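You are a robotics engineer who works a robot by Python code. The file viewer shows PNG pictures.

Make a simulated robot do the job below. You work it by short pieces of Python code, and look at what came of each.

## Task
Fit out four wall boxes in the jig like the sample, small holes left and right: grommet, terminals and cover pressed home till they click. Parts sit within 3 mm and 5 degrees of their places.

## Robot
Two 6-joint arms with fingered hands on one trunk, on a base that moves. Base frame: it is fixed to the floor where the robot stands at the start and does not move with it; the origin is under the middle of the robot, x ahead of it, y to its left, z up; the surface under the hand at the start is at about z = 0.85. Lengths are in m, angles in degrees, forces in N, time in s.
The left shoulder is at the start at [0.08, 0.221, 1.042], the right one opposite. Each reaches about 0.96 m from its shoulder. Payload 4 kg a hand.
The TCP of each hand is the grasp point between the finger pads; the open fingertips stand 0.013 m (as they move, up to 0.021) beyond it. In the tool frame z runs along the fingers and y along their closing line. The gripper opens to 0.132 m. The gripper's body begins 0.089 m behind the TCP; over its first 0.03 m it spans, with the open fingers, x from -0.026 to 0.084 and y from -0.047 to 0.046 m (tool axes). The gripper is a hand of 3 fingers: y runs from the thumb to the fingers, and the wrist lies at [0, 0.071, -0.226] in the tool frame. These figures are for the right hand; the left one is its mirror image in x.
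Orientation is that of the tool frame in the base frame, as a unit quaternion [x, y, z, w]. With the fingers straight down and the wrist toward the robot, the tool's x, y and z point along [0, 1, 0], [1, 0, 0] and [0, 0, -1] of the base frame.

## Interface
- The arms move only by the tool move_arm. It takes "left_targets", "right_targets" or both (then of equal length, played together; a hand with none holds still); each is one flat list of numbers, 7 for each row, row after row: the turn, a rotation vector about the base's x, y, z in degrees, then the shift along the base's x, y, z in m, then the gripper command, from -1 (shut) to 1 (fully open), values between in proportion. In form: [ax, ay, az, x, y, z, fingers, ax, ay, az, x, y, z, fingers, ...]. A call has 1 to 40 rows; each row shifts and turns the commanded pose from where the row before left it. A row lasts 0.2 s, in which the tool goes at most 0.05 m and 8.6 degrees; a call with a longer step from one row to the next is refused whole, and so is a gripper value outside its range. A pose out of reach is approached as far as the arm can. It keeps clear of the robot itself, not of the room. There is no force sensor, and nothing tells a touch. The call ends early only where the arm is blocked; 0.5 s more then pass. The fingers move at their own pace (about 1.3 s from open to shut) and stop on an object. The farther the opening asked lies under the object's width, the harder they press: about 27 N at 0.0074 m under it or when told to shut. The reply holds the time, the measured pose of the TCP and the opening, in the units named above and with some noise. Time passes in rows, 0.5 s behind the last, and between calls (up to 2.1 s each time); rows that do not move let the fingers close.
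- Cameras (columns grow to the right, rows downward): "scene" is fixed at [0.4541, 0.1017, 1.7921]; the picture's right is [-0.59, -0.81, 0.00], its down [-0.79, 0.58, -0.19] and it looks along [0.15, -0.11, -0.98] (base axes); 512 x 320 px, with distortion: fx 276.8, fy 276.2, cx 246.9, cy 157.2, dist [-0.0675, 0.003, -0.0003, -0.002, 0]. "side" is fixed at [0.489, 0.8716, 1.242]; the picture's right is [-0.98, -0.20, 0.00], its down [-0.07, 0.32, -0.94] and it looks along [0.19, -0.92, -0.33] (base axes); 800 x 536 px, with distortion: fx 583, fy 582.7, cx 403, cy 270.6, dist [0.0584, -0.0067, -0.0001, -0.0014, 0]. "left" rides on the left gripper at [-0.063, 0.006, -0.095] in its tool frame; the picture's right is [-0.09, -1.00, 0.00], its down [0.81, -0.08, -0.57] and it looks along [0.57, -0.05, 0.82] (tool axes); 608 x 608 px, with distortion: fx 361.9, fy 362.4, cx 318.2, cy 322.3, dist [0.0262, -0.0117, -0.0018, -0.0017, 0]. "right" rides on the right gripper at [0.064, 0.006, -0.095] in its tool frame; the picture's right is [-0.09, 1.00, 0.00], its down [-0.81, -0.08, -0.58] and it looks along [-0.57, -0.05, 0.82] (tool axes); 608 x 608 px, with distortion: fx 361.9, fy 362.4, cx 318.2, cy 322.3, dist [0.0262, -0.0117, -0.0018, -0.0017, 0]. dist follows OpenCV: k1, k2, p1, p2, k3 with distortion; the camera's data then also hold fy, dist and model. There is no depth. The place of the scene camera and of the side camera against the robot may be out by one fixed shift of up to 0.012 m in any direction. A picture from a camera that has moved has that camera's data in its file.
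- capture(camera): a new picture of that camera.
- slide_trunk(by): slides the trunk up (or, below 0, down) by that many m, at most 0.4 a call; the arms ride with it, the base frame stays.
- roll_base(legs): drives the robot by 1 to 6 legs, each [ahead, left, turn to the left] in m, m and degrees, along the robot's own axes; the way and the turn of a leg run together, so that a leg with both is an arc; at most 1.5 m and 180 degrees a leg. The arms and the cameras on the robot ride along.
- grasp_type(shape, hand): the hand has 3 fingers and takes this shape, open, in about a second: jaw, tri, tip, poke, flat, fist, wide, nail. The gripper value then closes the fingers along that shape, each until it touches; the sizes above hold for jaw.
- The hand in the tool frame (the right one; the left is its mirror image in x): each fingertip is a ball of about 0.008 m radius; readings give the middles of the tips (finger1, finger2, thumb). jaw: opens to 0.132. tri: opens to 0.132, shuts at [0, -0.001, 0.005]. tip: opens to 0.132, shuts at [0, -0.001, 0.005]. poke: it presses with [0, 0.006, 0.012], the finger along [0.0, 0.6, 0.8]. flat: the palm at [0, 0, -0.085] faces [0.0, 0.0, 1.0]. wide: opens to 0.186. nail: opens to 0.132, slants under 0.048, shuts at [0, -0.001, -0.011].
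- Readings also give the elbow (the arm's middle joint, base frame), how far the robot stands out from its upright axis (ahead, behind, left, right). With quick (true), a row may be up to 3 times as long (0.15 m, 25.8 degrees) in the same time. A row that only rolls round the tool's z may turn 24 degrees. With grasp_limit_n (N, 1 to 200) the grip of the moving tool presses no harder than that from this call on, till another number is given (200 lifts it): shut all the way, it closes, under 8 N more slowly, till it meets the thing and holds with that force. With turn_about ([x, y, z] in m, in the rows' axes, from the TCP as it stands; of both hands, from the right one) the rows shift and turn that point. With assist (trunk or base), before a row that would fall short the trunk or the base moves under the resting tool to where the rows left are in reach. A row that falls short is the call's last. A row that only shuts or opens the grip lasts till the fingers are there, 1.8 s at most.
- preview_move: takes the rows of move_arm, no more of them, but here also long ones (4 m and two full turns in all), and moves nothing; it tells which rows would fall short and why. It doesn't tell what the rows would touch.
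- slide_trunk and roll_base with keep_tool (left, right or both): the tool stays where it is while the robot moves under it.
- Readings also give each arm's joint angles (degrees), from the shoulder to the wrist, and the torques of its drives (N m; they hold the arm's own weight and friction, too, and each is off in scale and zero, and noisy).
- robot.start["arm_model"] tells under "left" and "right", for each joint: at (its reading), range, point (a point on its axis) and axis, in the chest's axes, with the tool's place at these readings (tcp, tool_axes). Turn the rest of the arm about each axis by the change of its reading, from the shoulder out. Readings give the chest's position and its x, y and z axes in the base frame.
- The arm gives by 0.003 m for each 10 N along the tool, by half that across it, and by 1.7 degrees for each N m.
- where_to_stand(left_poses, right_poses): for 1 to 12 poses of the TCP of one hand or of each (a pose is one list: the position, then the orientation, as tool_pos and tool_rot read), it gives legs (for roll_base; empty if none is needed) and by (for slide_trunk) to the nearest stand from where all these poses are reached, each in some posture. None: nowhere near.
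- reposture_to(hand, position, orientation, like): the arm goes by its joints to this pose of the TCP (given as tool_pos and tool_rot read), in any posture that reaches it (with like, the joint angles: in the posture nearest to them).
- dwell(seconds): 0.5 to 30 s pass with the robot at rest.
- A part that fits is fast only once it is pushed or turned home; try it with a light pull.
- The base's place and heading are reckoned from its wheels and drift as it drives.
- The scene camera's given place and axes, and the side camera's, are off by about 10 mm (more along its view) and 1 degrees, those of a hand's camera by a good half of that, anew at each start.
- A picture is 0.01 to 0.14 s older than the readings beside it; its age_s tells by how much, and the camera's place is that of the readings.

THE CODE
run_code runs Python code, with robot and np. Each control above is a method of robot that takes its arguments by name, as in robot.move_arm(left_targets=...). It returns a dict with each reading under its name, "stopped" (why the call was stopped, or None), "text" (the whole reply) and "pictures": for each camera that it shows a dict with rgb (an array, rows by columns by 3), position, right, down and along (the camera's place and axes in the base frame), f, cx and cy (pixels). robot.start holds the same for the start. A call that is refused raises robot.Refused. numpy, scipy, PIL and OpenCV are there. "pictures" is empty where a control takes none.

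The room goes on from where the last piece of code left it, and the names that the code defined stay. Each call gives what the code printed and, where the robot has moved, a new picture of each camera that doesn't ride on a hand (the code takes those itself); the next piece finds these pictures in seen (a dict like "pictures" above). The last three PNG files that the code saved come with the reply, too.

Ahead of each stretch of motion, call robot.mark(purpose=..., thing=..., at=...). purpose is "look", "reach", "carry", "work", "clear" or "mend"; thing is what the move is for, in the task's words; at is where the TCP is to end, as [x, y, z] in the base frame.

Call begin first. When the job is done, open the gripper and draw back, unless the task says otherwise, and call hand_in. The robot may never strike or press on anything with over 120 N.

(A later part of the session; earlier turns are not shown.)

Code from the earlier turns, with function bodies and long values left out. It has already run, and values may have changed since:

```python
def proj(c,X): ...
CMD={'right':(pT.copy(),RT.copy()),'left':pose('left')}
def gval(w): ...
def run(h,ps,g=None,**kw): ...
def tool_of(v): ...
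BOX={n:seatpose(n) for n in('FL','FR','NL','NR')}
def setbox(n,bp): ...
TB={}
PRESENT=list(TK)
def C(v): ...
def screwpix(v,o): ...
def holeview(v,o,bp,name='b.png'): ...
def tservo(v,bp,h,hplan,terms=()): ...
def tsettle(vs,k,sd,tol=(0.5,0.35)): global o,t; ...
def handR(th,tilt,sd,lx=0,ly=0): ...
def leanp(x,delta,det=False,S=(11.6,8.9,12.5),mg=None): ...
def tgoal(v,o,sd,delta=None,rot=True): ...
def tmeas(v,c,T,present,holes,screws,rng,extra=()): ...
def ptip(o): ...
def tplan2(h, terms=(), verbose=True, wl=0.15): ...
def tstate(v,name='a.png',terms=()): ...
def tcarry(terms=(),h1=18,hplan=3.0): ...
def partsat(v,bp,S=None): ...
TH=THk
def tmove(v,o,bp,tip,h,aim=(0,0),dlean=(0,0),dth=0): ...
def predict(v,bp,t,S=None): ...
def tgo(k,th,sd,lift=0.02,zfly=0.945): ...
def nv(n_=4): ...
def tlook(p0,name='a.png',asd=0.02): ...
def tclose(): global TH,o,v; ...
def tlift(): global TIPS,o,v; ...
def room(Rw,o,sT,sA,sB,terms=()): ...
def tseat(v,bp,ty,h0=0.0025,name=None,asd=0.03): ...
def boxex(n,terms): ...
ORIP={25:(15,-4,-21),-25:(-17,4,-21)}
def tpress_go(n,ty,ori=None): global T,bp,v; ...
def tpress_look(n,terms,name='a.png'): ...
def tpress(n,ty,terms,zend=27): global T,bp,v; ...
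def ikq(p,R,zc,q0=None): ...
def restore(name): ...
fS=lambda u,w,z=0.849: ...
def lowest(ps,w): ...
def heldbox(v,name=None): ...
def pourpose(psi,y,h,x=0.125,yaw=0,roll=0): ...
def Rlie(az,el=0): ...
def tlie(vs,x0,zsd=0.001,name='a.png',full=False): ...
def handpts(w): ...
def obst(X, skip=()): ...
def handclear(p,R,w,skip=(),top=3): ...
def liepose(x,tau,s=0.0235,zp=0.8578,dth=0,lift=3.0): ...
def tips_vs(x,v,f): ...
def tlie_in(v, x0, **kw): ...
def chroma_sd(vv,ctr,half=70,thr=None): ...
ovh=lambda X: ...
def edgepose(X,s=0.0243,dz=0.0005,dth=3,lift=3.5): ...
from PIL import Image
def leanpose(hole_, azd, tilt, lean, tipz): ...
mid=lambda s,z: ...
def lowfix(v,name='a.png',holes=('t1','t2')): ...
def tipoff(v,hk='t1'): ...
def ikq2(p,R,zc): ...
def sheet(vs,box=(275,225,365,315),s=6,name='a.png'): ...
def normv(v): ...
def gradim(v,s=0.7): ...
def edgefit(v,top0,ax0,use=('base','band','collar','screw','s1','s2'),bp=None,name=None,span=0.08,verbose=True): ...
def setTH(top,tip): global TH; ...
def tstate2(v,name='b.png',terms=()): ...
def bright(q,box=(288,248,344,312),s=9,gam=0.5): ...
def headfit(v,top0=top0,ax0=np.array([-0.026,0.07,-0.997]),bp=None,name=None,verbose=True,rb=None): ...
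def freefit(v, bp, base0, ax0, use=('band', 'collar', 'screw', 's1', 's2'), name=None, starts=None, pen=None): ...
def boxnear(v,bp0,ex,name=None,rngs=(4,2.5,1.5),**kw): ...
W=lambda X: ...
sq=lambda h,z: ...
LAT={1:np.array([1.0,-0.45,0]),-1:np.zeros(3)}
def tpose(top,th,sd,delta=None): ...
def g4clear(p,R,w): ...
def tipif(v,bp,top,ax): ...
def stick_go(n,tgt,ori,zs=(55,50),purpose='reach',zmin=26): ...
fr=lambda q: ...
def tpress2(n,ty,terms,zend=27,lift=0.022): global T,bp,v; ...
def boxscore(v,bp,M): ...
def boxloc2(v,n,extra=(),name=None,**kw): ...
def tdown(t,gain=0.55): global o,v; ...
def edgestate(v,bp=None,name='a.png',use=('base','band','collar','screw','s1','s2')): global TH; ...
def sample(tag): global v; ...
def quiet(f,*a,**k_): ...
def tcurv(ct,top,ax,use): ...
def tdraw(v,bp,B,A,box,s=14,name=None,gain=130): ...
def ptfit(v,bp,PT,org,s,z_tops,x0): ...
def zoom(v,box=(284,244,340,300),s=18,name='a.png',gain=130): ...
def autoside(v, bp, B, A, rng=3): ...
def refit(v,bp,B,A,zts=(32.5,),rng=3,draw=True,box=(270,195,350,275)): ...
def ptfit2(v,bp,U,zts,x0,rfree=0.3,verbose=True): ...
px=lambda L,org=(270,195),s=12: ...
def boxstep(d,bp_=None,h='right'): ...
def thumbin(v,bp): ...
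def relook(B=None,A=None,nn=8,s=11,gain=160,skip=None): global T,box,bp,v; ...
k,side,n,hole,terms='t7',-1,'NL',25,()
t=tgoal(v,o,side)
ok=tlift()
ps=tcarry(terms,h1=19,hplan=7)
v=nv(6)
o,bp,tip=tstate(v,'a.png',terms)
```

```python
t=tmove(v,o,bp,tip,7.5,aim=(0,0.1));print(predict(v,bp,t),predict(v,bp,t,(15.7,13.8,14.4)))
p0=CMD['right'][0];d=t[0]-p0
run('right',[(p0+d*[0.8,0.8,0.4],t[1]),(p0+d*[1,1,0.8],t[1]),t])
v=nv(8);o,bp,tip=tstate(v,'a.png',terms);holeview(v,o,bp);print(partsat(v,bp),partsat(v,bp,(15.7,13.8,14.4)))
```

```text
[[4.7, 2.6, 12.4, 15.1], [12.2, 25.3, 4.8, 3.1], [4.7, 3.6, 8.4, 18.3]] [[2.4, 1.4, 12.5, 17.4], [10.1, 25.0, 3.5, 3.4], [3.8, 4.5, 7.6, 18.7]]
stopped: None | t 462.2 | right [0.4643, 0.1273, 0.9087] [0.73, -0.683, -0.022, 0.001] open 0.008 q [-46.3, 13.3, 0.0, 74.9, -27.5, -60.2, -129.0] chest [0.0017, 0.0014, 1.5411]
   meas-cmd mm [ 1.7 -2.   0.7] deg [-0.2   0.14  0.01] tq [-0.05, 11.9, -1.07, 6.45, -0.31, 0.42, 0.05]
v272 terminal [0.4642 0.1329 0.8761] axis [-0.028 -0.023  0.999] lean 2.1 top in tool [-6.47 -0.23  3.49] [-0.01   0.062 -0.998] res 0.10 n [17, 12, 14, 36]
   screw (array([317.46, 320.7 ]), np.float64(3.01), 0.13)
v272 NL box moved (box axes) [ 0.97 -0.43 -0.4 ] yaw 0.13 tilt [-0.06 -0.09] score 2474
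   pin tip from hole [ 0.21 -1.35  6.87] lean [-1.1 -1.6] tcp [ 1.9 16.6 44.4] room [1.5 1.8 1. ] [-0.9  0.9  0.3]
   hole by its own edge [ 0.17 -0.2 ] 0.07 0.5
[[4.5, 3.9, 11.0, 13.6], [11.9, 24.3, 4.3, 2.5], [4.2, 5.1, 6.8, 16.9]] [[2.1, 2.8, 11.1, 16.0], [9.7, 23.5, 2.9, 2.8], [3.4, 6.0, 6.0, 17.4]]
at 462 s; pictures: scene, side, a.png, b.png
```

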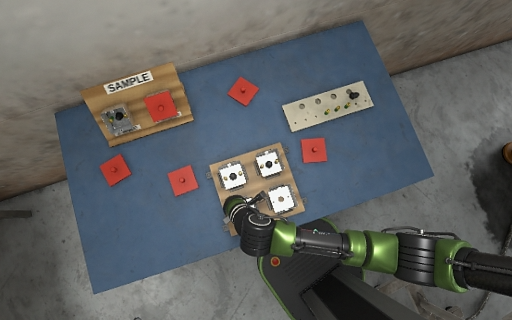

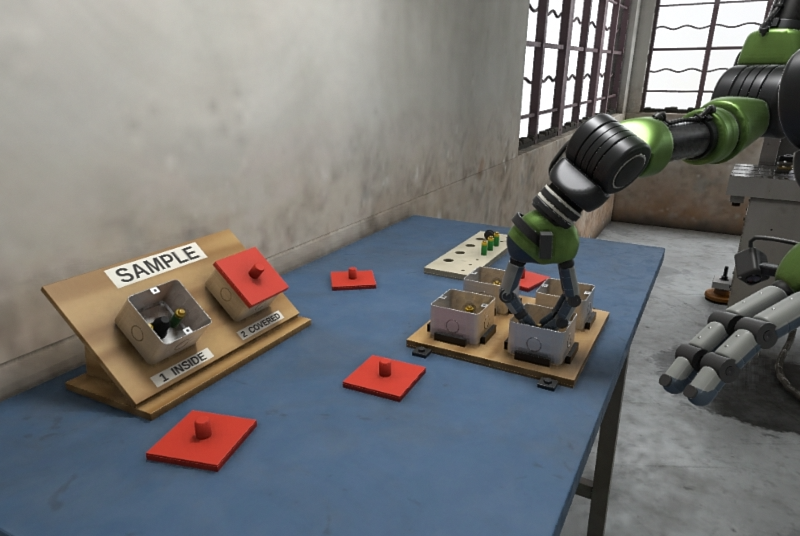

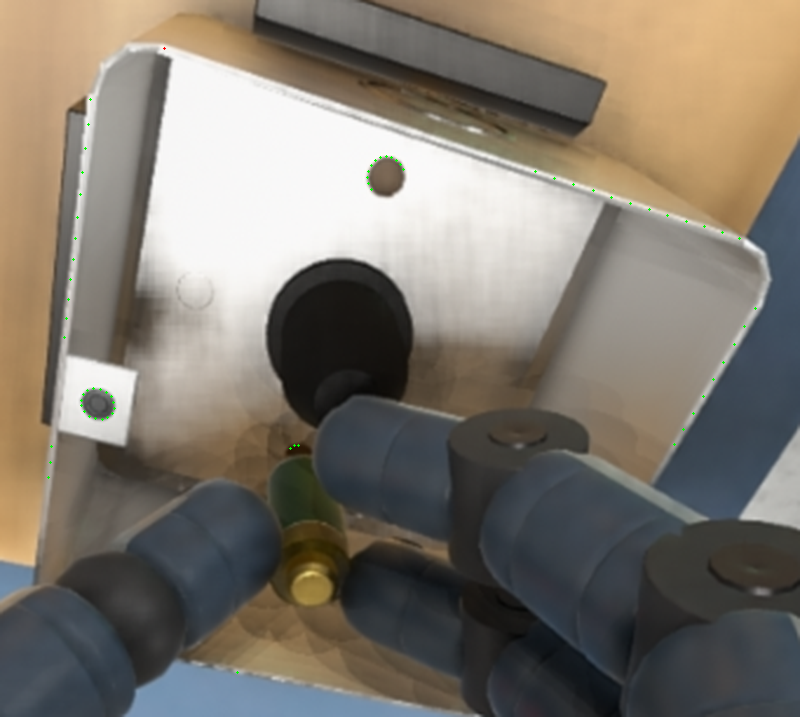

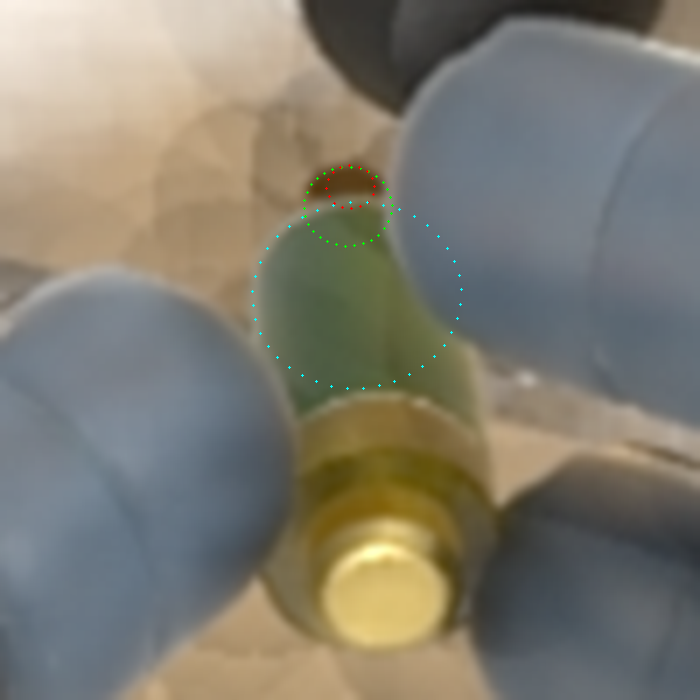

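```python
t=tmove(v,o,bp,tip,6.9,aim=(-0.1,0.0))
run('right',[t,t])
v=nv(8);o,bp,tip=tstate(v,'a.png',terms);holeview(v,o,bp);print(partsat(v,bp),partsat(v,bp,(15.7,13.8,14.4)))
```

```text
stopped: None | t 463.0 | right [0.4656, 0.13, 0.9069] [0.73, -0.683, -0.022, 0.001] open 0.0077 q [-46.5, 13.6, 0.0, 74.4, -27.6, -60.1, -128.7] chest [0.0017, 0.0014, 1.5411]
   meas-cmd mm [ 2.9 -0.7 -1.2] deg [-0.2   0.14  0.01] tq [-0.99, 12.88, -0.8, 6.55, -0.23, 0.3, 0.1]
v273 terminal [0.4649 0.1349 0.8767] axis [-0.027 -0.027  0.999] lean 2.2 top in tool [-6.47 -0.34  3.48] [-0.007  0.059 -0.998] res 0.11 n [17, 13, 15, 34]
   screw (array([317.11, 320.75]), np.float64(3.01), 0.11)
v273 NL box moved (box axes) [ 1.48 -0.27  0.92] yaw 0.15 tilt [-0.27 -0.14] score 2454
   pin tip from hole [-0.29  0.72  6.12] lean [-0.8 -1.7] tcp [ 1.5 18.5 43.7] room [0.2 1.1 0.2] [-1.2  0.2 -0.5]
   hole by its own edge [ 0.03 -0.2 ] 0.05 0.46
[[4.4, 1.8, 13.0, 14.6], [11.3, 24.8, 3.6, 1.8], [3.4, 3.2, 8.0, 18.3]] [[1.8, 0.6, 13.1, 16.9], [9.1, 25.1, 2.2, 2.2], [2.7, 4.0, 7.6, 18.7]]
at 463 s; pictures: scene, side, a.png, b.png
```

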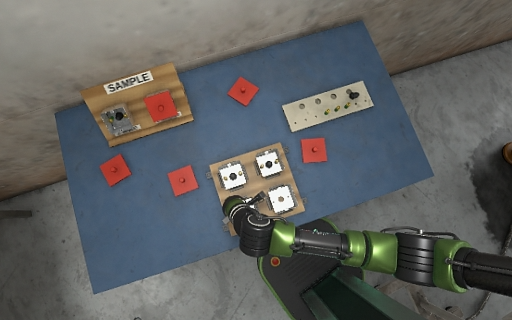

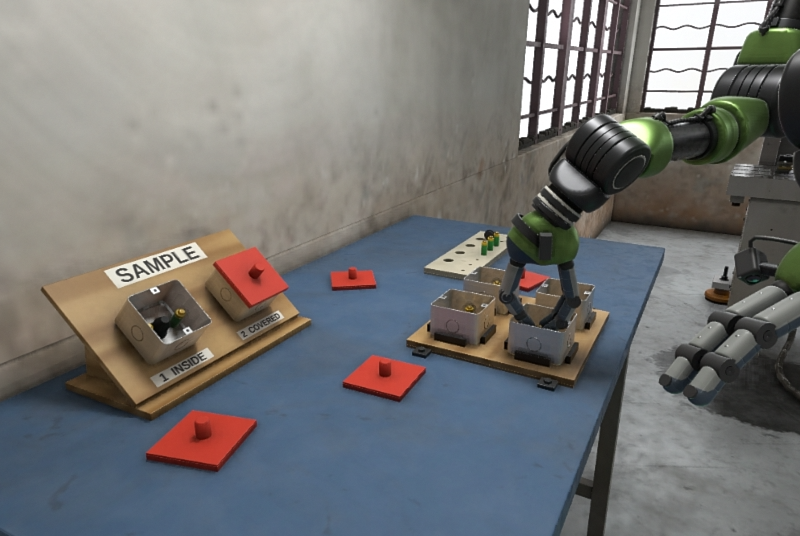

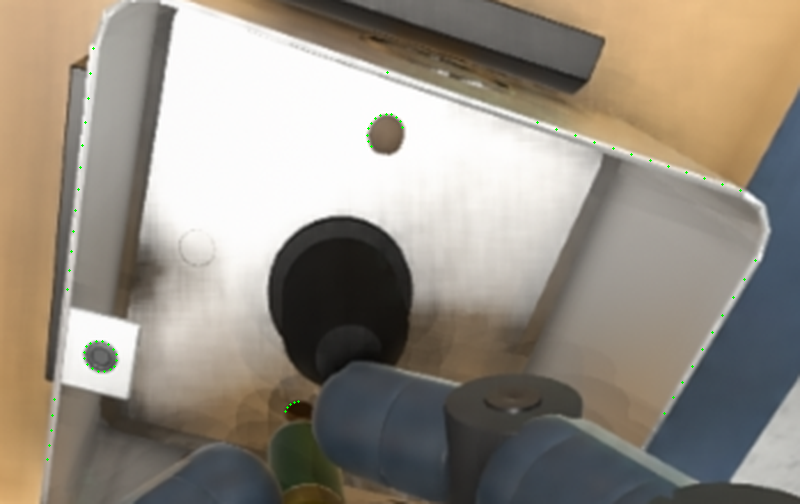

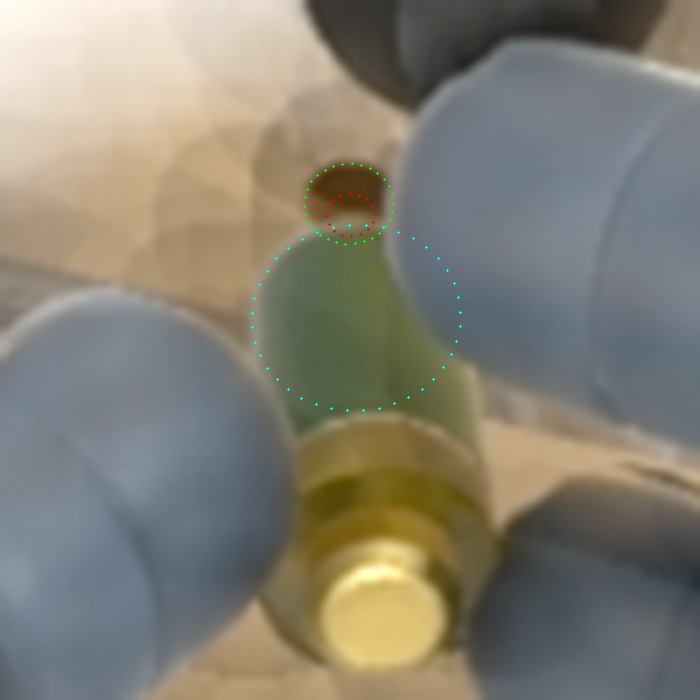

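```python
robot.mark(purpose='clear',thing='terminal',at=list(map(float,CMD['right'][0])))
run('right',[CMD['right']],gval(0.0123))
b0=bp;v=nv(8);bp=boxloc2(v,n,boxex(n,(25,)),None,skip=('hL',));print(partsat(v,bp,(15.3,13.5,13.8)))
m=proj(C(v),bp[0]+bp[1]@np.array([0,hole/1000,.018]))[0].astype(int);box=tuple(int(q) for q in np.r_[m-45,m+45]);print(box)
tdraw(v,bp,np.array([0,hole,2.6]),np.array([0,0,1.]),box,10,'a.png',gain=190);
```

```text
stopped: None | t 463.7 | right [0.4657, 0.1302, 0.907] [0.73, -0.683, -0.022, 0.001] open 0.0111 q [-46.5, 13.6, 0.0, 74.4, -27.6, -60.1, -128.7] chest [0.0017, 0.0014, 1.5411]
   meas-cmd mm [ 3.  -0.5 -1.1] deg [-0.2   0.14  0.01] tq [-0.43, 11.97, -1.26, 7.26, -0.18, 0.32, -0.03]
v274 NL box moved (box axes) [ 1.   -0.06  0.88] yaw 0.78 tilt [-0.15 -0.22] score 2494
[[1.8, 1.1, 12.7, 17.0], [9.6, 25.5, 2.6, 2.3], [3.3, 3.6, 8.2, 18.5]]
(269, 237, 359, 327)
at 464 s; pictures: scene, side, a.png
```

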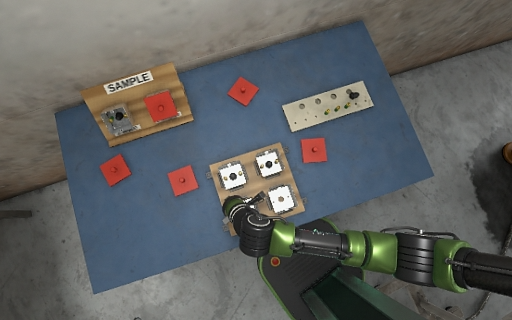

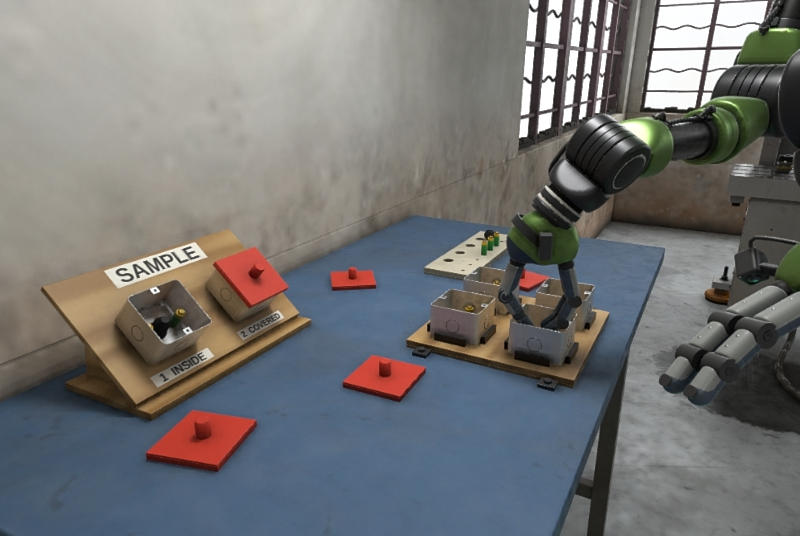

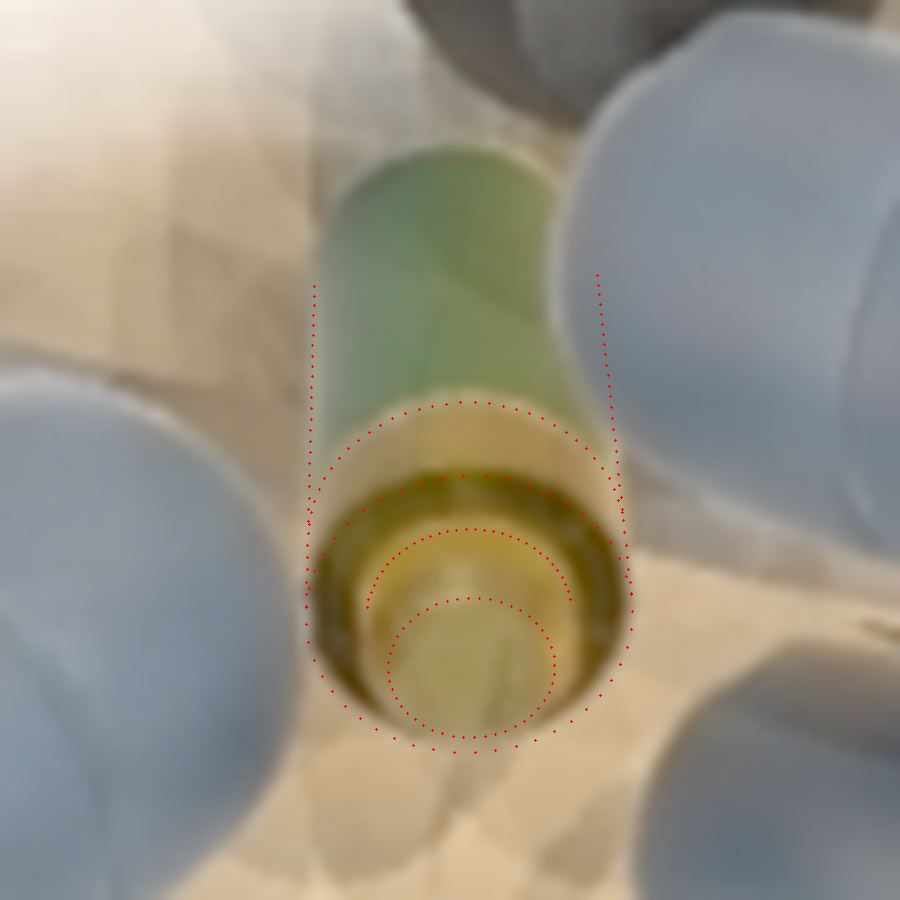

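```python
stick_go(n,(0,24.5),ORIP[25])
v,bp,T=tpress_look(n,(25,),'b.png')
m=proj(C(v),bp[0]+bp[1]@np.array([0,hole/1000,.018]))[0].astype(int);box=tuple(int(q) for q in np.r_[m-45,m+45])
tdraw(v,bp,np.array([0,hole,2.4]),np.array([0,0,1.]),box,10,'a.png',gain=190);tseat(v,bp,25,0.003);
```

```text
13 [ 4.6  5.8 10.7 12.9 14.5 15.5 15.8 12.6  9. ]
ik err 0.0000 min [ -47.   13.   75.  -28.  -82. -131.] max [ -46.   15.   83.  -12.  -60. -128.]
stopped: None | t 466.9 | right [0.3969, 0.1356, 0.9453] [-0.682, 0.708, 0.152, -0.102] open 0.1313 q [-45.9, 14.4, 0.0, 80.9, -12.0, -79.9, -130.3] chest [0.0017, 0.0015, 1.5411]
   meas-cmd mm [ 1.2 -2.1  1.3] deg [-0.4  -0.18 -0.04] tq [-0.54, 12.8, -1.14, 6.24, -0.14, 0.33, -0.03]
v275 NL box moved (box axes) [ 0.08 -0.85 -0.67] yaw 0.82 tilt [-0.03  0.15] score 1777
   thumb ball in box [ 2.04 23.71 51.29]
v275 terminal at y 25 base height 3.75 lean [-0.3 -1.1] off [0.01 0.02] res 0.13 n 77
at 467 s; pictures: scene, side, b.png, a.png
```

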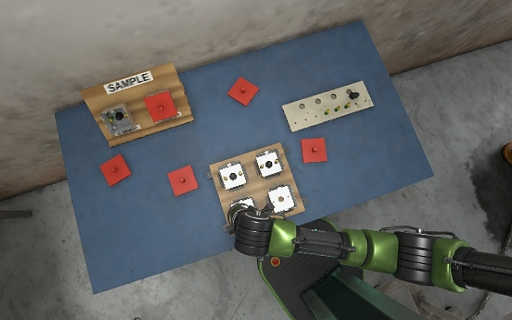

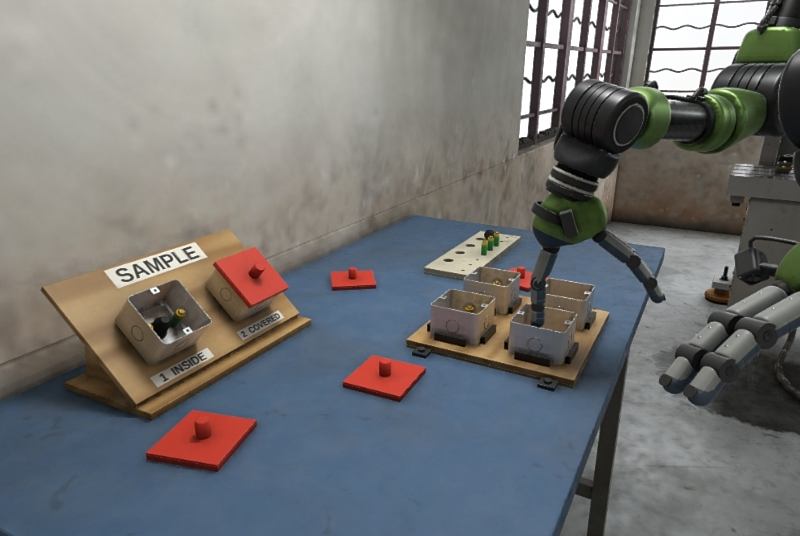

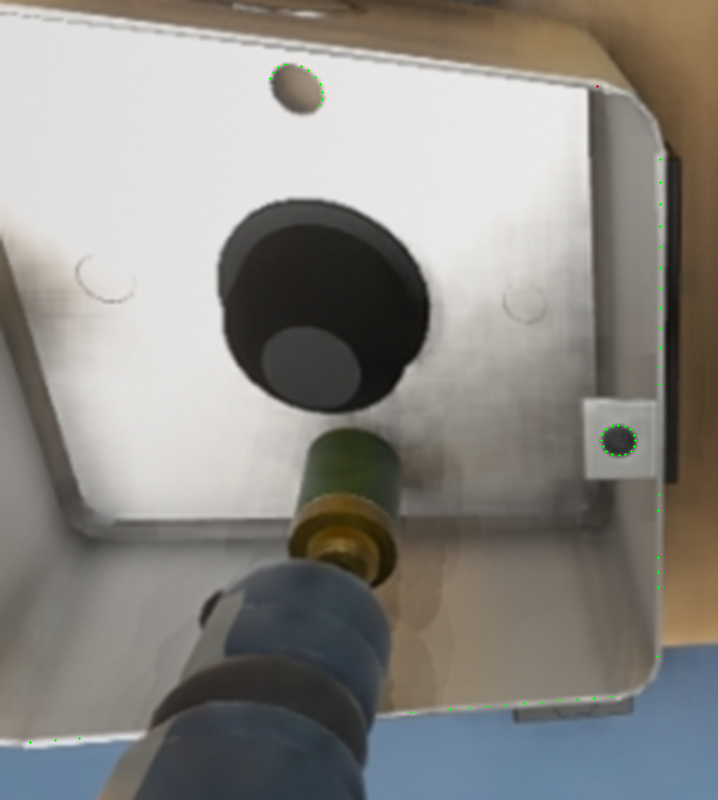

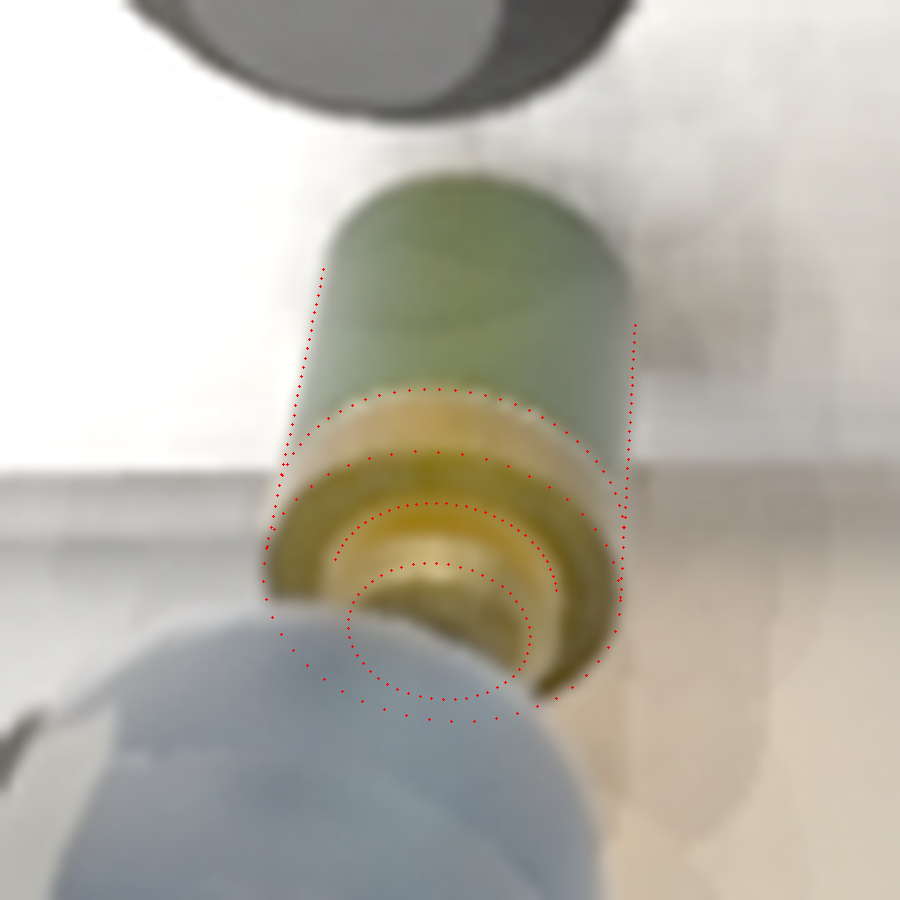

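```python
tpress2(n,25,(25,))
def seatpic(v,bp,ty,hs=(1.4,2.4),name='a.png',gain=190):
    m=proj(C(v),bp[0]+bp[1]@np.array([0,ty/1000,.017]))[0].astype(int)
    W_=Image.new('RGB',(640*len(hs),640));[W_.paste(tdraw(v,bp,np.array([0,ty,h]),np.array([0,0,1.]),tuple(np.r_[m-40,m+40]),8,None,gain=gain),(640*i,0)) for i,h in enumerate(hs)];W_.save(name)
seatpic(v,bp,25)
```

```text
stopped: None | t 468.5 | right [0.3954, 0.1374, 0.9291] [-0.684, 0.71, 0.141, -0.087] open 0.1319 q [-46.9, 13.6, 0.0, 79.2, -14.0, -76.1, -128.3] chest [-0.0014, 0.0002, 1.5411]
   meas-cmd mm [ 4.2 -1.9  9.4] deg [-0.13 -2.32 -0.18] tq [-0.48, 4.48, -1.37, 0.03, 0.5, -0.23, 0.07]
force [ 1.104   0.2628 16.3703]
v276 NL box shift [-0.83  0.02  0.23] yaw 0.09 tilt [-0.36 -0.14] {'hR': (5, 0.04), 'lN': (16, 0.08), 'rim': (23, 0.04)}
   thumb [ 0.36 25.16 38.48]
v276 terminal at y 25 base height 2.91 lean [-0.1 -1.4] off [-0.06  0.04] res 0.16 n 74
stopped: None | t 469.7 | right [0.3958, 0.1371, 0.9417] [-0.683, 0.707, 0.152, -0.102] open 0.131 q [-46.1, 14.2, 0.0, 80.6, -12.2, -79.4, -130.0] chest [0.0013, 0.0014, 1.5422]
   meas-cmd mm [ 1.8 -2.   0. ] deg [-0.37 -0.19  0.11] tq [0.47, 13.3, -0.87, 6.99, 0.04, 0.07, -0.05]
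v277 NL box shift [ 0.98 -0.21  0.21] yaw -0.07 tilt [-0.35 -0.05] {'hR': (9, 0.04), 'lN': (16, 0.07), 'rim': (32, 0.2)}
   thumb [ 0.12 23.99 48.53]
v277 terminal at y 25 base height 2.86 lean [-0.4 -1.4] off [-0.01  0.02] res 0.11 n 66
at 470 s; pictures: scene, side, b.png, a.png
```

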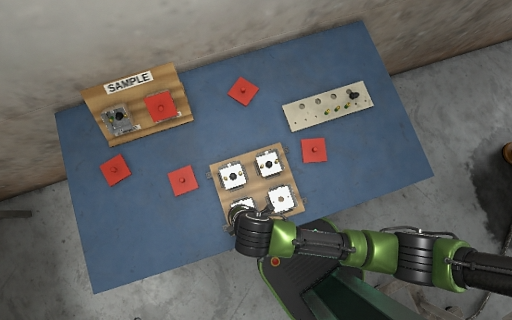

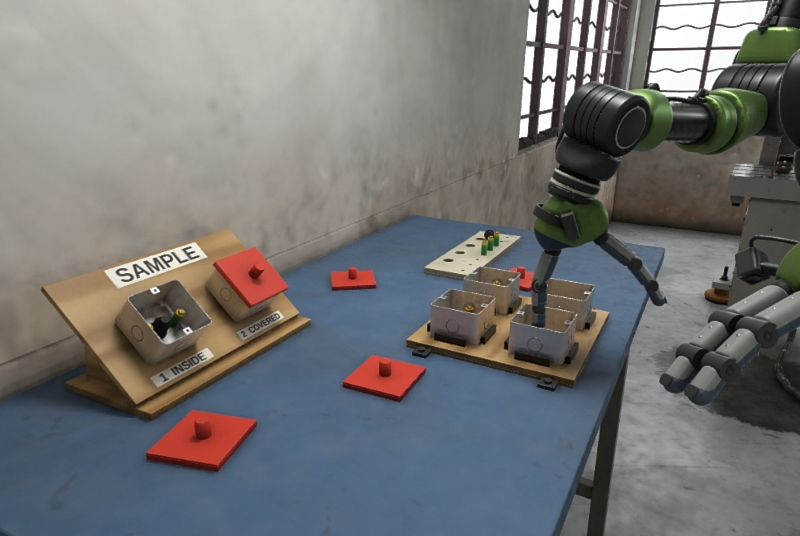

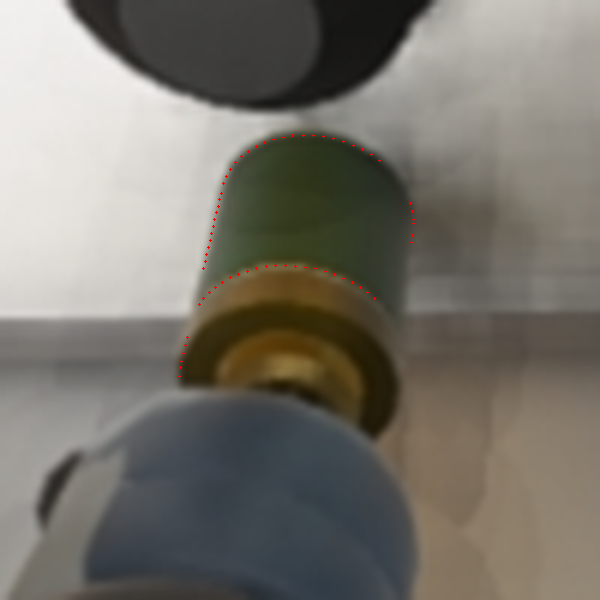

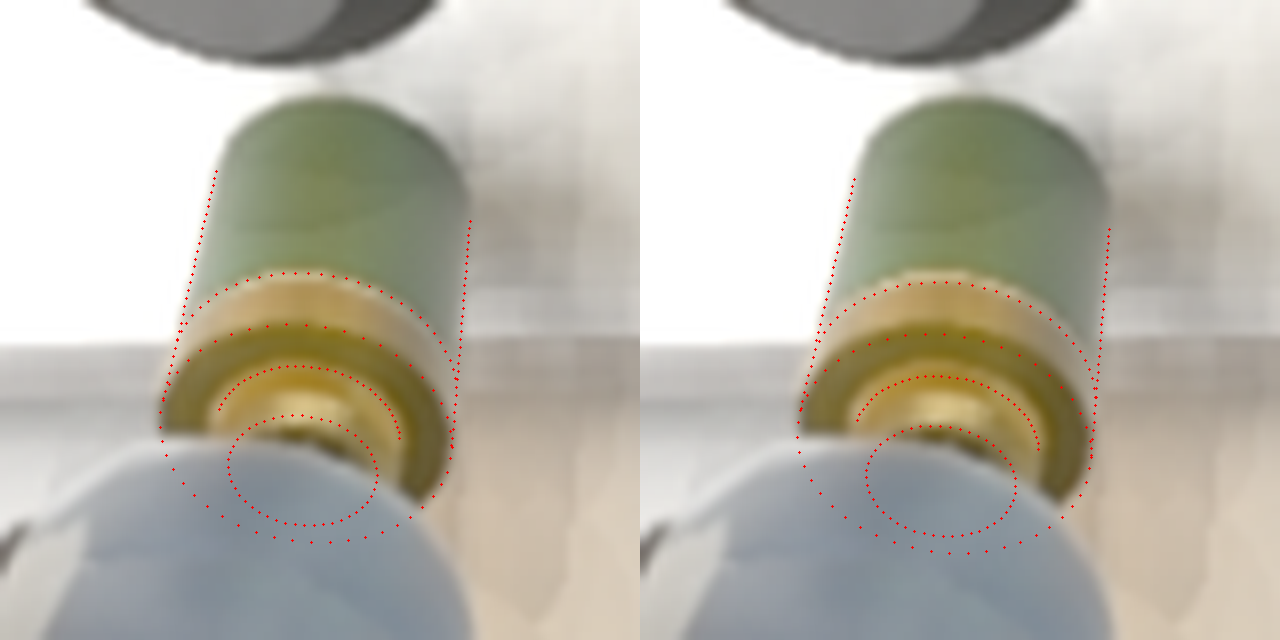

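```python
setbox(n,bp)
k,side,n,hole,terms='t4',1,'NL',-25,(25,)
tgo(k,-36,side,lift=0.02,zfly=0.955)
v,o=tlook(TB[k]);t=tgoal(v,o,side)
```

```text
ik err 0.0000 min [ -46.    4.   75.  -20.  -83. -147.] max [   7.   14.   96.  -12.  -57. -130.]
stopped: None | t 474.2 | right [0.5735, -0.3082, 0.908] [-0.457, 0.888, 0.037, -0.022] open 0.0148 q [7.2, 11.7, 0.0, 77.6, -18.8, -59.0, -146.2] chest [0.0021, -0.0002, 1.5407]
   meas-cmd mm [ 2.6 -5.2  0.3] deg [-0.03 -0.01  0.39] tq [-0.48, 12.15, -1.27, 7.3, -0.23, 0.33, 0.02]
v278 fix [ 0.28 -0.27  0.1 ] [0.16 0.14 0.04] ['e+', 'e-', 'f+', 'h1', 'h3', 'st1'] 0.13
v278 terminal [ 0.5659 -0.3106  0.8622] axis [ 0.002 -0.002  1.   ] lean 0.2 top in tool [ 5.2   3.37 17.65] [ 0.003  0.085 -0.996] res 0.11 n [28, 31, 27, 36]
   move [ -2.67   4.27 -14.02] top in tool [ 5.2   3.37 17.65] want [ 7.15 -0.03  3.3 ]
at 474 s; pictures: scene, side, a.png
```

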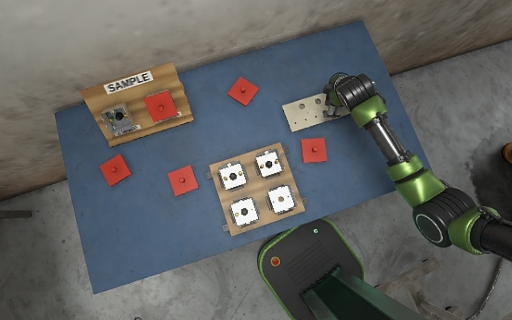

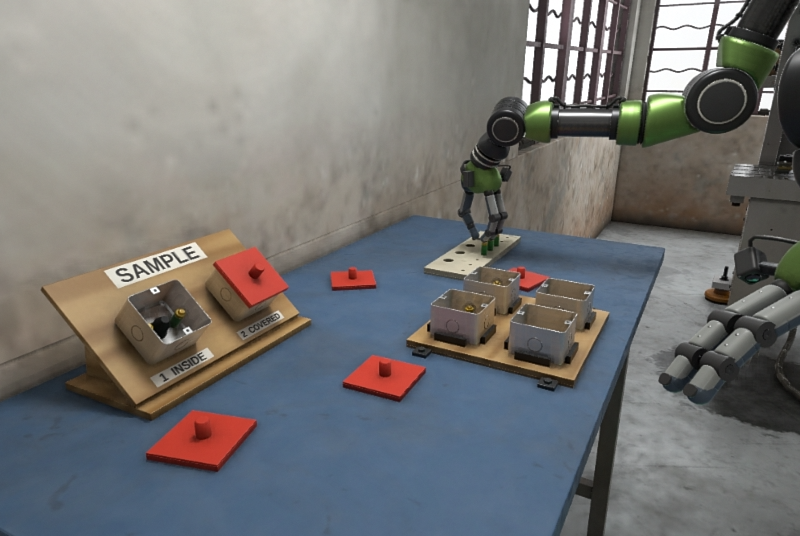

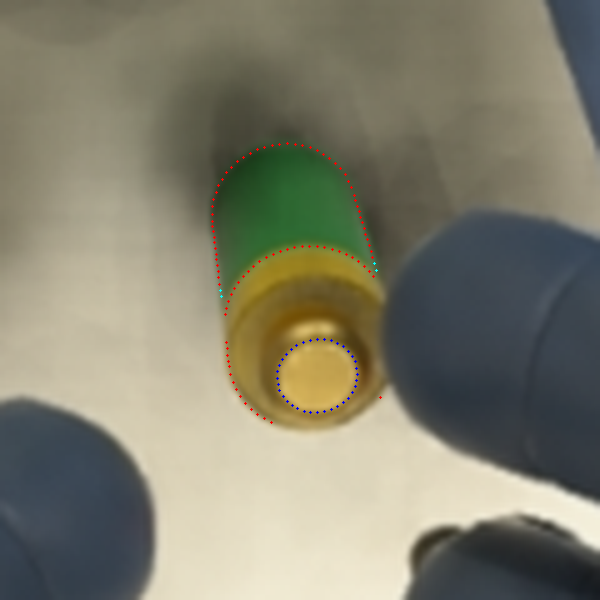

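```python
def tdown(t,gain=0.6):
    global v,o
    e=t[0]-CMD['right'][0];assert np.abs(e[:2]).max()<0.006;p=CMD['right'][0]+e*[gain,gain,1]+[0,0,-0.0002]
    run('right',[(p+[0,0,z],t[1]) for z in (0.008,0.003,0)])
    for i in range(3):
        v,o=tlook(o[0]);t=tgoal(v,o,side,rot=False);e=(t[0]-CMD['right'][0])*1000
        if np.hypot(e[0],e[1])<0.75 and -0.55<e[2]<0.8: return True
        if i<2: run('right',[t,t])
    return False
def offline(f_):
    Tq=np.array([0,f_[2,0]]);Bq=np.array([12*side,f_[0 if side>0 else 1,0]]);top=(TH[0]+TH[1][:,2]*0.027)*1000;d=(Bq-Tq)/np.linalg.norm(Bq-Tq);e=top[:2]-Tq
    print('outside the line by %.2f'%(-side*(d[0]*e[1]-d[1]*e[0])),'span',np.linalg.norm(Bq-Tq).round(2))
ok=tdown(t,0.72);print(ok)
if ok: offline(tclose())
```

```text
stopped: None | t 475.2 | right [0.5718, -0.3025, 0.8939] [-0.456, 0.889, 0.034, -0.026] open 0.0148 q [6.3, 11.7, 0.0, 75.4, -20.2, -57.5, -144.5] chest [0.0021, -0.0002, 1.5407]
   meas-cmd mm [ 2.8 -2.6  0.5] deg [-0.4   0.22  0.18] tq [-0.54, 11.39, -1.08, 6.61, -0.27, 0.47, 0.09]
v279 fix [ 2.26  0.11 -0.2 ] [0.13 0.1  0.05] ['e+', 'e-', 'f+', 'h1', 'h3', 'st1', 'st2'] 0.21
v279 terminal [ 0.566  -0.3105  0.8622] axis [ 0.002 -0.003  1.   ] lean 0.2 top in tool [ 8.16 -0.48  4.41] [ 0.014  0.086 -0.996] res 0.12 n [28, 38, 28, 29]
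   move [-0.3  -1.03 -1.13] top in tool [ 8.16 -0.48  4.41] want [ 7.16 -0.02  3.3 ]
stopped: None | t 475.7 | right [0.5725, -0.3035, 0.8938] [-0.457, 0.889, 0.035, -0.025] open 0.0148 q [6.4, 11.7, 0.0, 75.2, -20.1, -57.3, -144.5] chest [0.0021, -0.0002, 1.5407]
   meas-cmd mm [ 3.8 -2.5  1.5] deg [-0.24  0.17  0.27] tq [-0.04, 12.61, -1.33, 7.34, -0.15, 0.42, -0.05]
v280 fix [ 0.17  0.52 -1.03] [0.11 0.21 0.12] ['e+', 'e-', 'f+', 'h1', 'h3', 'st1', 'st2'] 0.19
v280 terminal [ 0.566  -0.3105  0.8622] axis [ 0.001 -0.003  1.   ] lean 0.2 top in tool [7.86 0.1  3.63] [ 0.015  0.087 -0.996] res 0.11 n [28, 41, 28, 29]
   move [-0.54 -0.49 -0.31] top in tool [7.86 0.1  3.63] want [ 7.16 -0.02  3.3 ]
True
stopped: None | t 477.2 | right [0.5724, -0.3036, 0.8937] [-0.456, 0.889, 0.036, -0.026] open 0.0096 q [6.4, 11.7, 0.0, 75.2, -20.1, -57.3, -144.5] chest [0.0021, -0.0002, 1.5407]
   meas-cmd mm [ 3.7 -2.6  1.4] deg [-0.19  0.33  0.17] tq [-0.05, 12.25, -0.94, 6.86, -0.18, 0.43, -0.02]
v281 fix [ 0.4   0.57 -0.93] [0.09 0.27 0.09] ['e+', 'e-', 'f+', 'h1', 'h2', 'h3', 'st1', 'st2'] 0.17
v281 terminal [ 0.5668 -0.3105  0.8622] axis [-0.023 -0.005  1.   ] lean 1.3 top in tool [7.78 0.01 3.58] [ 0.031  0.106 -0.994] res 0.06 n [28, 19, 22, 26]
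(array([314.31, 283.34]), np.float64(2.93), 0.12)
   tips A,B,T (y,z) [[12.61, 4.32], [12.05, 5.21], [-11.91, 3.31]] read [ 11.6  11.6 -12.2]
outside the line by 1.75 span 27.3
at 477 s; pictures: scene, side, a.png
```

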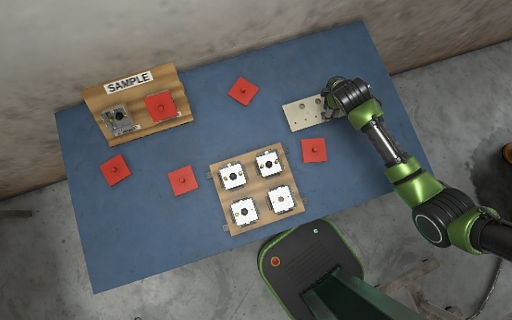

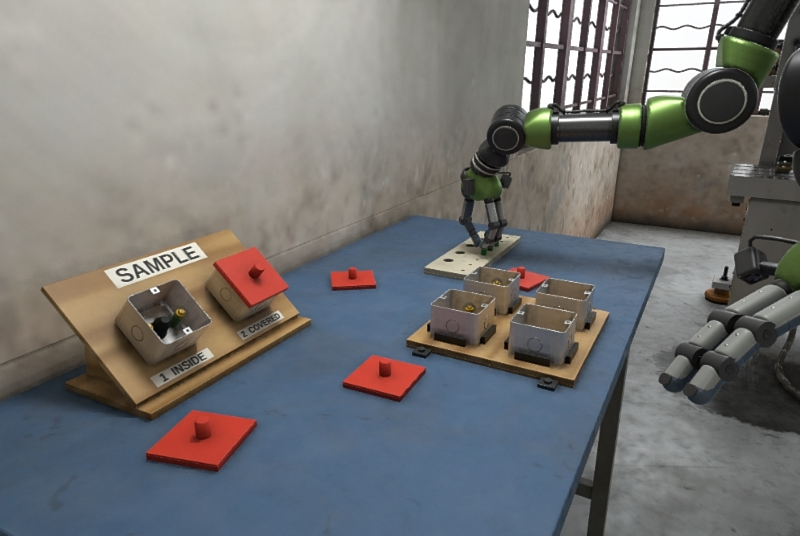

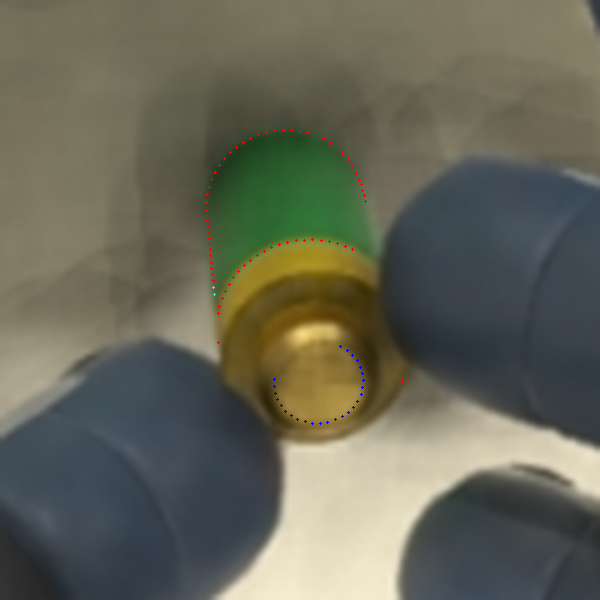

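```python
LAT[1]=np.array([0.35,-0.15,0.])
d=tool_of(v)[1]@np.array([1.2,-0.45,0.3])/1000
t=(CMD['right'][0]+d,CMD['right'][1])
run('right',[CMD['right'],t,t],gval(0.0140))
v,o=tlook(TB[k]);t=tgoal(v,o,side,rot=False)
```

```text
stopped: None | t 478.4 | right [0.5715, -0.3051, 0.8934] [-0.456, 0.889, 0.035, -0.025] open 0.015 q [6.6, 11.8, 0.0, 75.0, -20.1, -57.1, -144.7] chest [0.002, -0.0002, 1.5407]
   meas-cmd mm [ 3.2 -2.9  1.4] deg [-0.24  0.17  0.17] tq [0.83, 12.75, -1.06, 6.09, -0.05, 0.45, -0.1]
v282 fix [ 1.7   0.03 -0.2 ] [0.18 0.16 0.03] ['e+', 'e-', 'f+', 'h1', 'h3', 'st1', 'st2'] 0.21
v282 terminal [ 0.5662 -0.3108  0.8622] axis [ 0.002 -0.002  1.   ] lean 0.2 top in tool [6.5  0.53 2.87] [ 0.013  0.087 -0.996] res 0.09 n [28, 42, 28, 28]
   move [-0.17  0.13  0.44] top in tool [6.5  0.53 2.87] want [6.51 0.28 3.3 ]
at 478 s; pictures: scene, side, a.png
```

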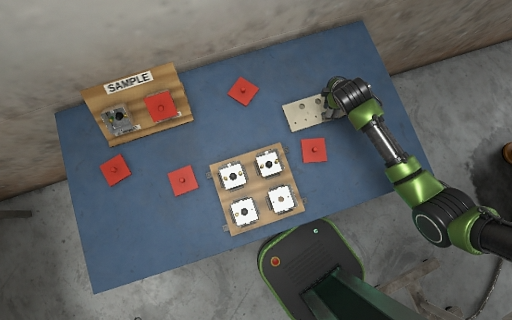

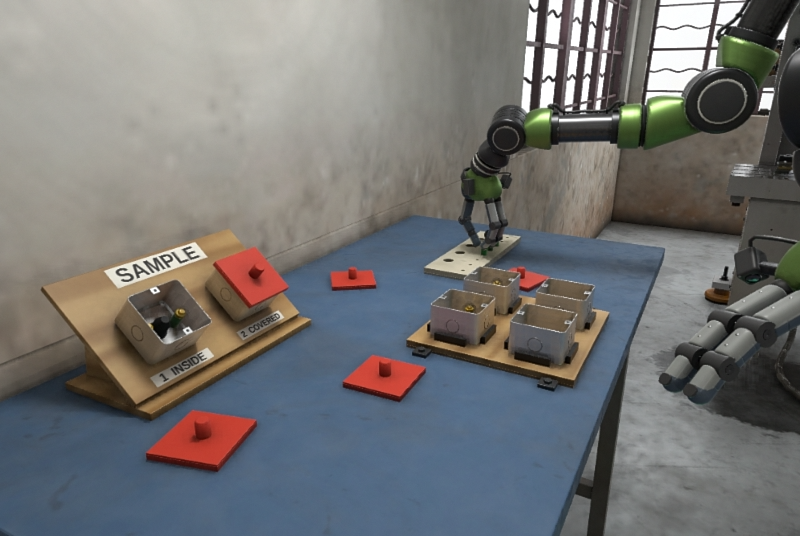

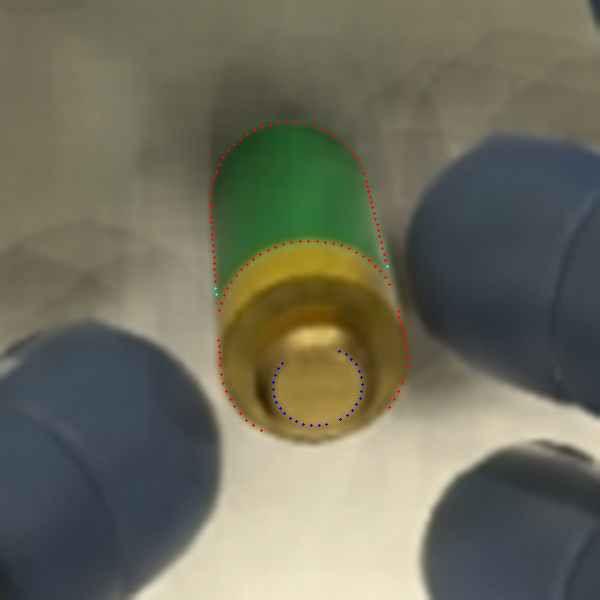

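```python
f_=tclose();offline(f_)
top=(TH[0]+TH[1][:,2]*0.027)*1000
if 5.7<top[0]<7.1:
    ok=tlift();print(ok,PRESENT);edgestate(v,name='b.png')
```

```text
stopped: None | t 480.0 | right [0.5715, -0.3052, 0.8934] [-0.456, 0.889, 0.035, -0.025] open 0.0104 q [6.6, 11.8, 0.0, 75.0, -20.1, -57.1, -144.7] chest [0.0021, -0.0002, 1.5407]
   meas-cmd mm [ 3.2 -3.   1.4] deg [-0.24  0.17  0.17] tq [-0.12, 12.08, -1.38, 6.97, -0.24, 0.39, 0.0]
v283 fix [ 1.8   0.04 -0.24] [0.18 0.17 0.01] ['e+', 'e-', 'f+', 'h1', 'h2', 'h3', 'st1', 'st2'] 0.17
v283 terminal [ 0.5667 -0.3107  0.8622] axis [ 0.002 -0.003  1.   ] lean 0.2 top in tool [6.14 0.32 2.8 ] [ 0.014  0.087 -0.996] res 0.11 n [28, 16, 20, 20]
(array([315.41, 289.41]), np.float64(2.92), 0.14)
   tips A,B,T (y,z) [[12.26, 4.07], [11.43, 5.25], [-12.71, 3.23]] read [ 12.   11.1 -11. ]
outside the line by -0.11 span 27.7
stopped: None | t 481.2 | right [0.5688, -0.303, 0.9087] [-0.456, 0.889, 0.035, -0.025] open 0.0095 q [6.5, 11.0, 0.0, 78.7, -19.5, -59.8, -145.7] chest [0.002, -0.0002, 1.5407]
   meas-cmd mm [ 0.5 -0.8  0.7] deg [-0.24  0.17  0.17] tq [-0.77, 11.84, -1.22, 7.37, -0.35, 0.33, 0.09]
v284 fix [ 0.1 -0.5  0.2] [ 0.11  0.05 -0.02] ['e+', 'e-', 'f+', 'h1', 'h2', 'h3', 'st1', 'st3', 'st4'] 0.13
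v284 terminal [ 0.5638 -0.3096  0.878 ] axis [ 0.034 -0.008  0.999] lean 2.0 top in tool [6.24 0.09 2.79] [-0.001  0.056 -0.998] res 0.10 n [27, 17, 20, 31]
   screw (array([314.64, 289.27]), np.float64(2.94), 0.12)
   tips A,B,T (y,z) [[12.23, 4.13], [11.3, 5.42], [-12.92, 3.7]] read [ 12.   11.1 -13.4]
True ['t5', 't6']
v284 top [6.33 0.03 2.79] axis [-0.     0.066 -0.998] tip [ 6.34 -2.13 35.72] score 283.2 {'base': 32, 'band': 22, 'collar': 25, 'screw': 48, 's1': 14, 's2': 0}
at 481 s; pictures: scene, side, a.png, b.png
```

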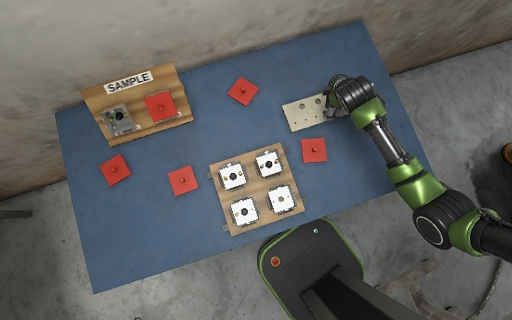

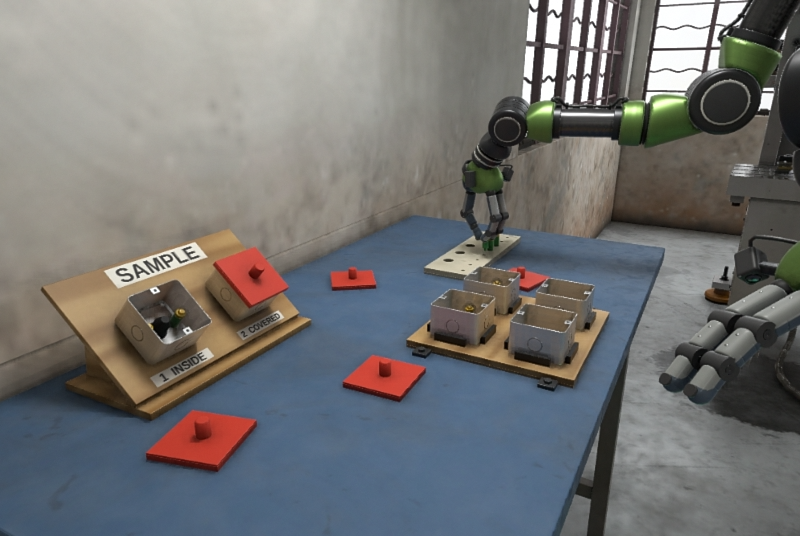

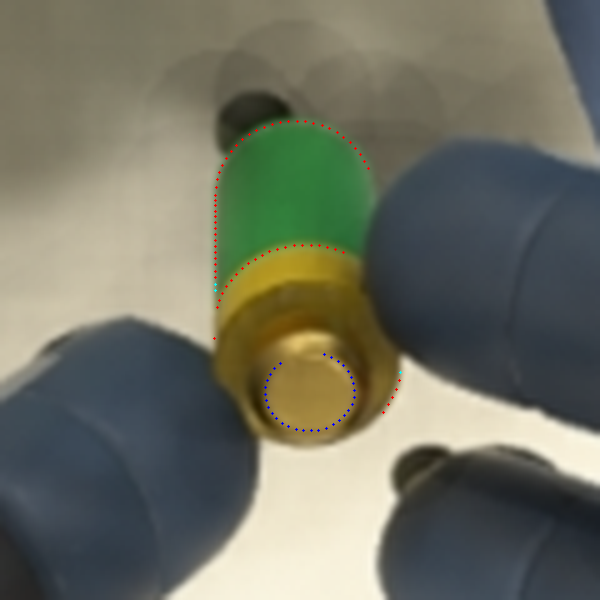

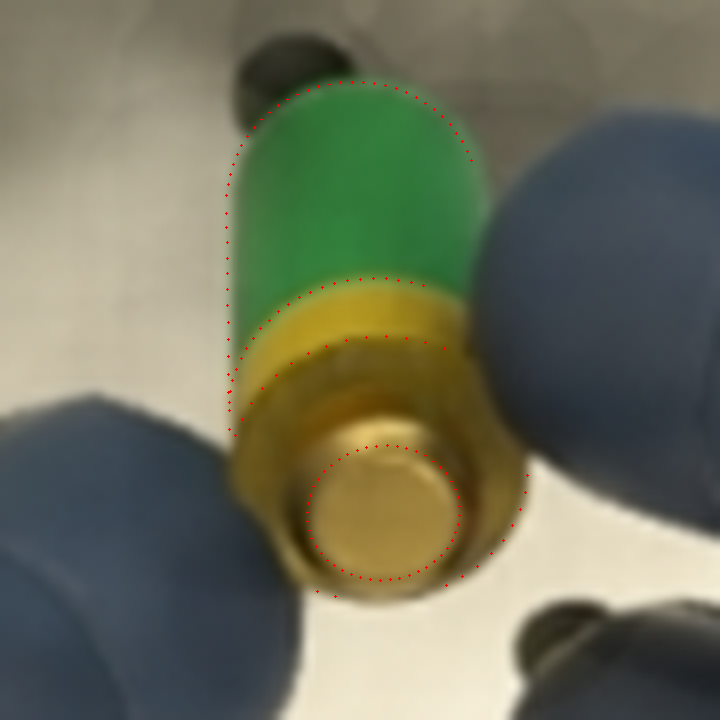

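```python
ps=tcarry(terms,h1=40,hplan=7.5)
run('right',ps)
v=nv(8);edgestate(v,BOX[n]);o,bp,tip=tstate2(v,'b.png',terms);print(screwpix(v,o))
```

```text
h 7.5 th, lean [-20.1  -1.9   1. ] [  1.2 -18.5  44.5] [[0.6, 0.2, 1.1], [-0.4, -0.4, -0.0]]
ik err 0.0000 min [ -48.    5.   77.  -38.  -92. -146.] max [  6.  15.  96. -19. -62. -96.]
stopped: None | t 486.5 | right [0.4557, 0.0922, 0.9403] [-0.449, 0.894, 0.012, -0.01] open 0.0091 q [-47.3, 15.1, 0.0, 77.9, -38.0, -89.0, -96.9] chest [0.0034, 0.002, 1.54]
   meas-cmd mm [ 2.3 -1.8 -0.2] deg [-0.09  0.16  0.47] tq [0.23, 12.33, -1.54, 7.25, -0.35, 0.16, -0.04]
v285 top [6.21 0.15 2.79] axis [ 0.002  0.051 -0.999] tip [ 6.14 -1.54 35.75] score 272.6 {'base': 33, 'band': 23, 'collar': 23, 'screw': 43, 's1': 13, 's2': 0}
v285 NL box moved (box axes) [-1.77  0.67 -0.45] yaw 0.23 tilt [-0.01  0.08] score 1785
   pin tip from hole [ 2.95 -1.15 40.45] lean [-0.9  0.7] tcp [  4.8 -20.   77.4] room [16.1 16.  24.9] [15.6 16.3 23.1]
(array([314.97, 289.49]), np.float64(3.03), 0.11)
at 486 s; pictures: scene, side, a.png, b.png
```

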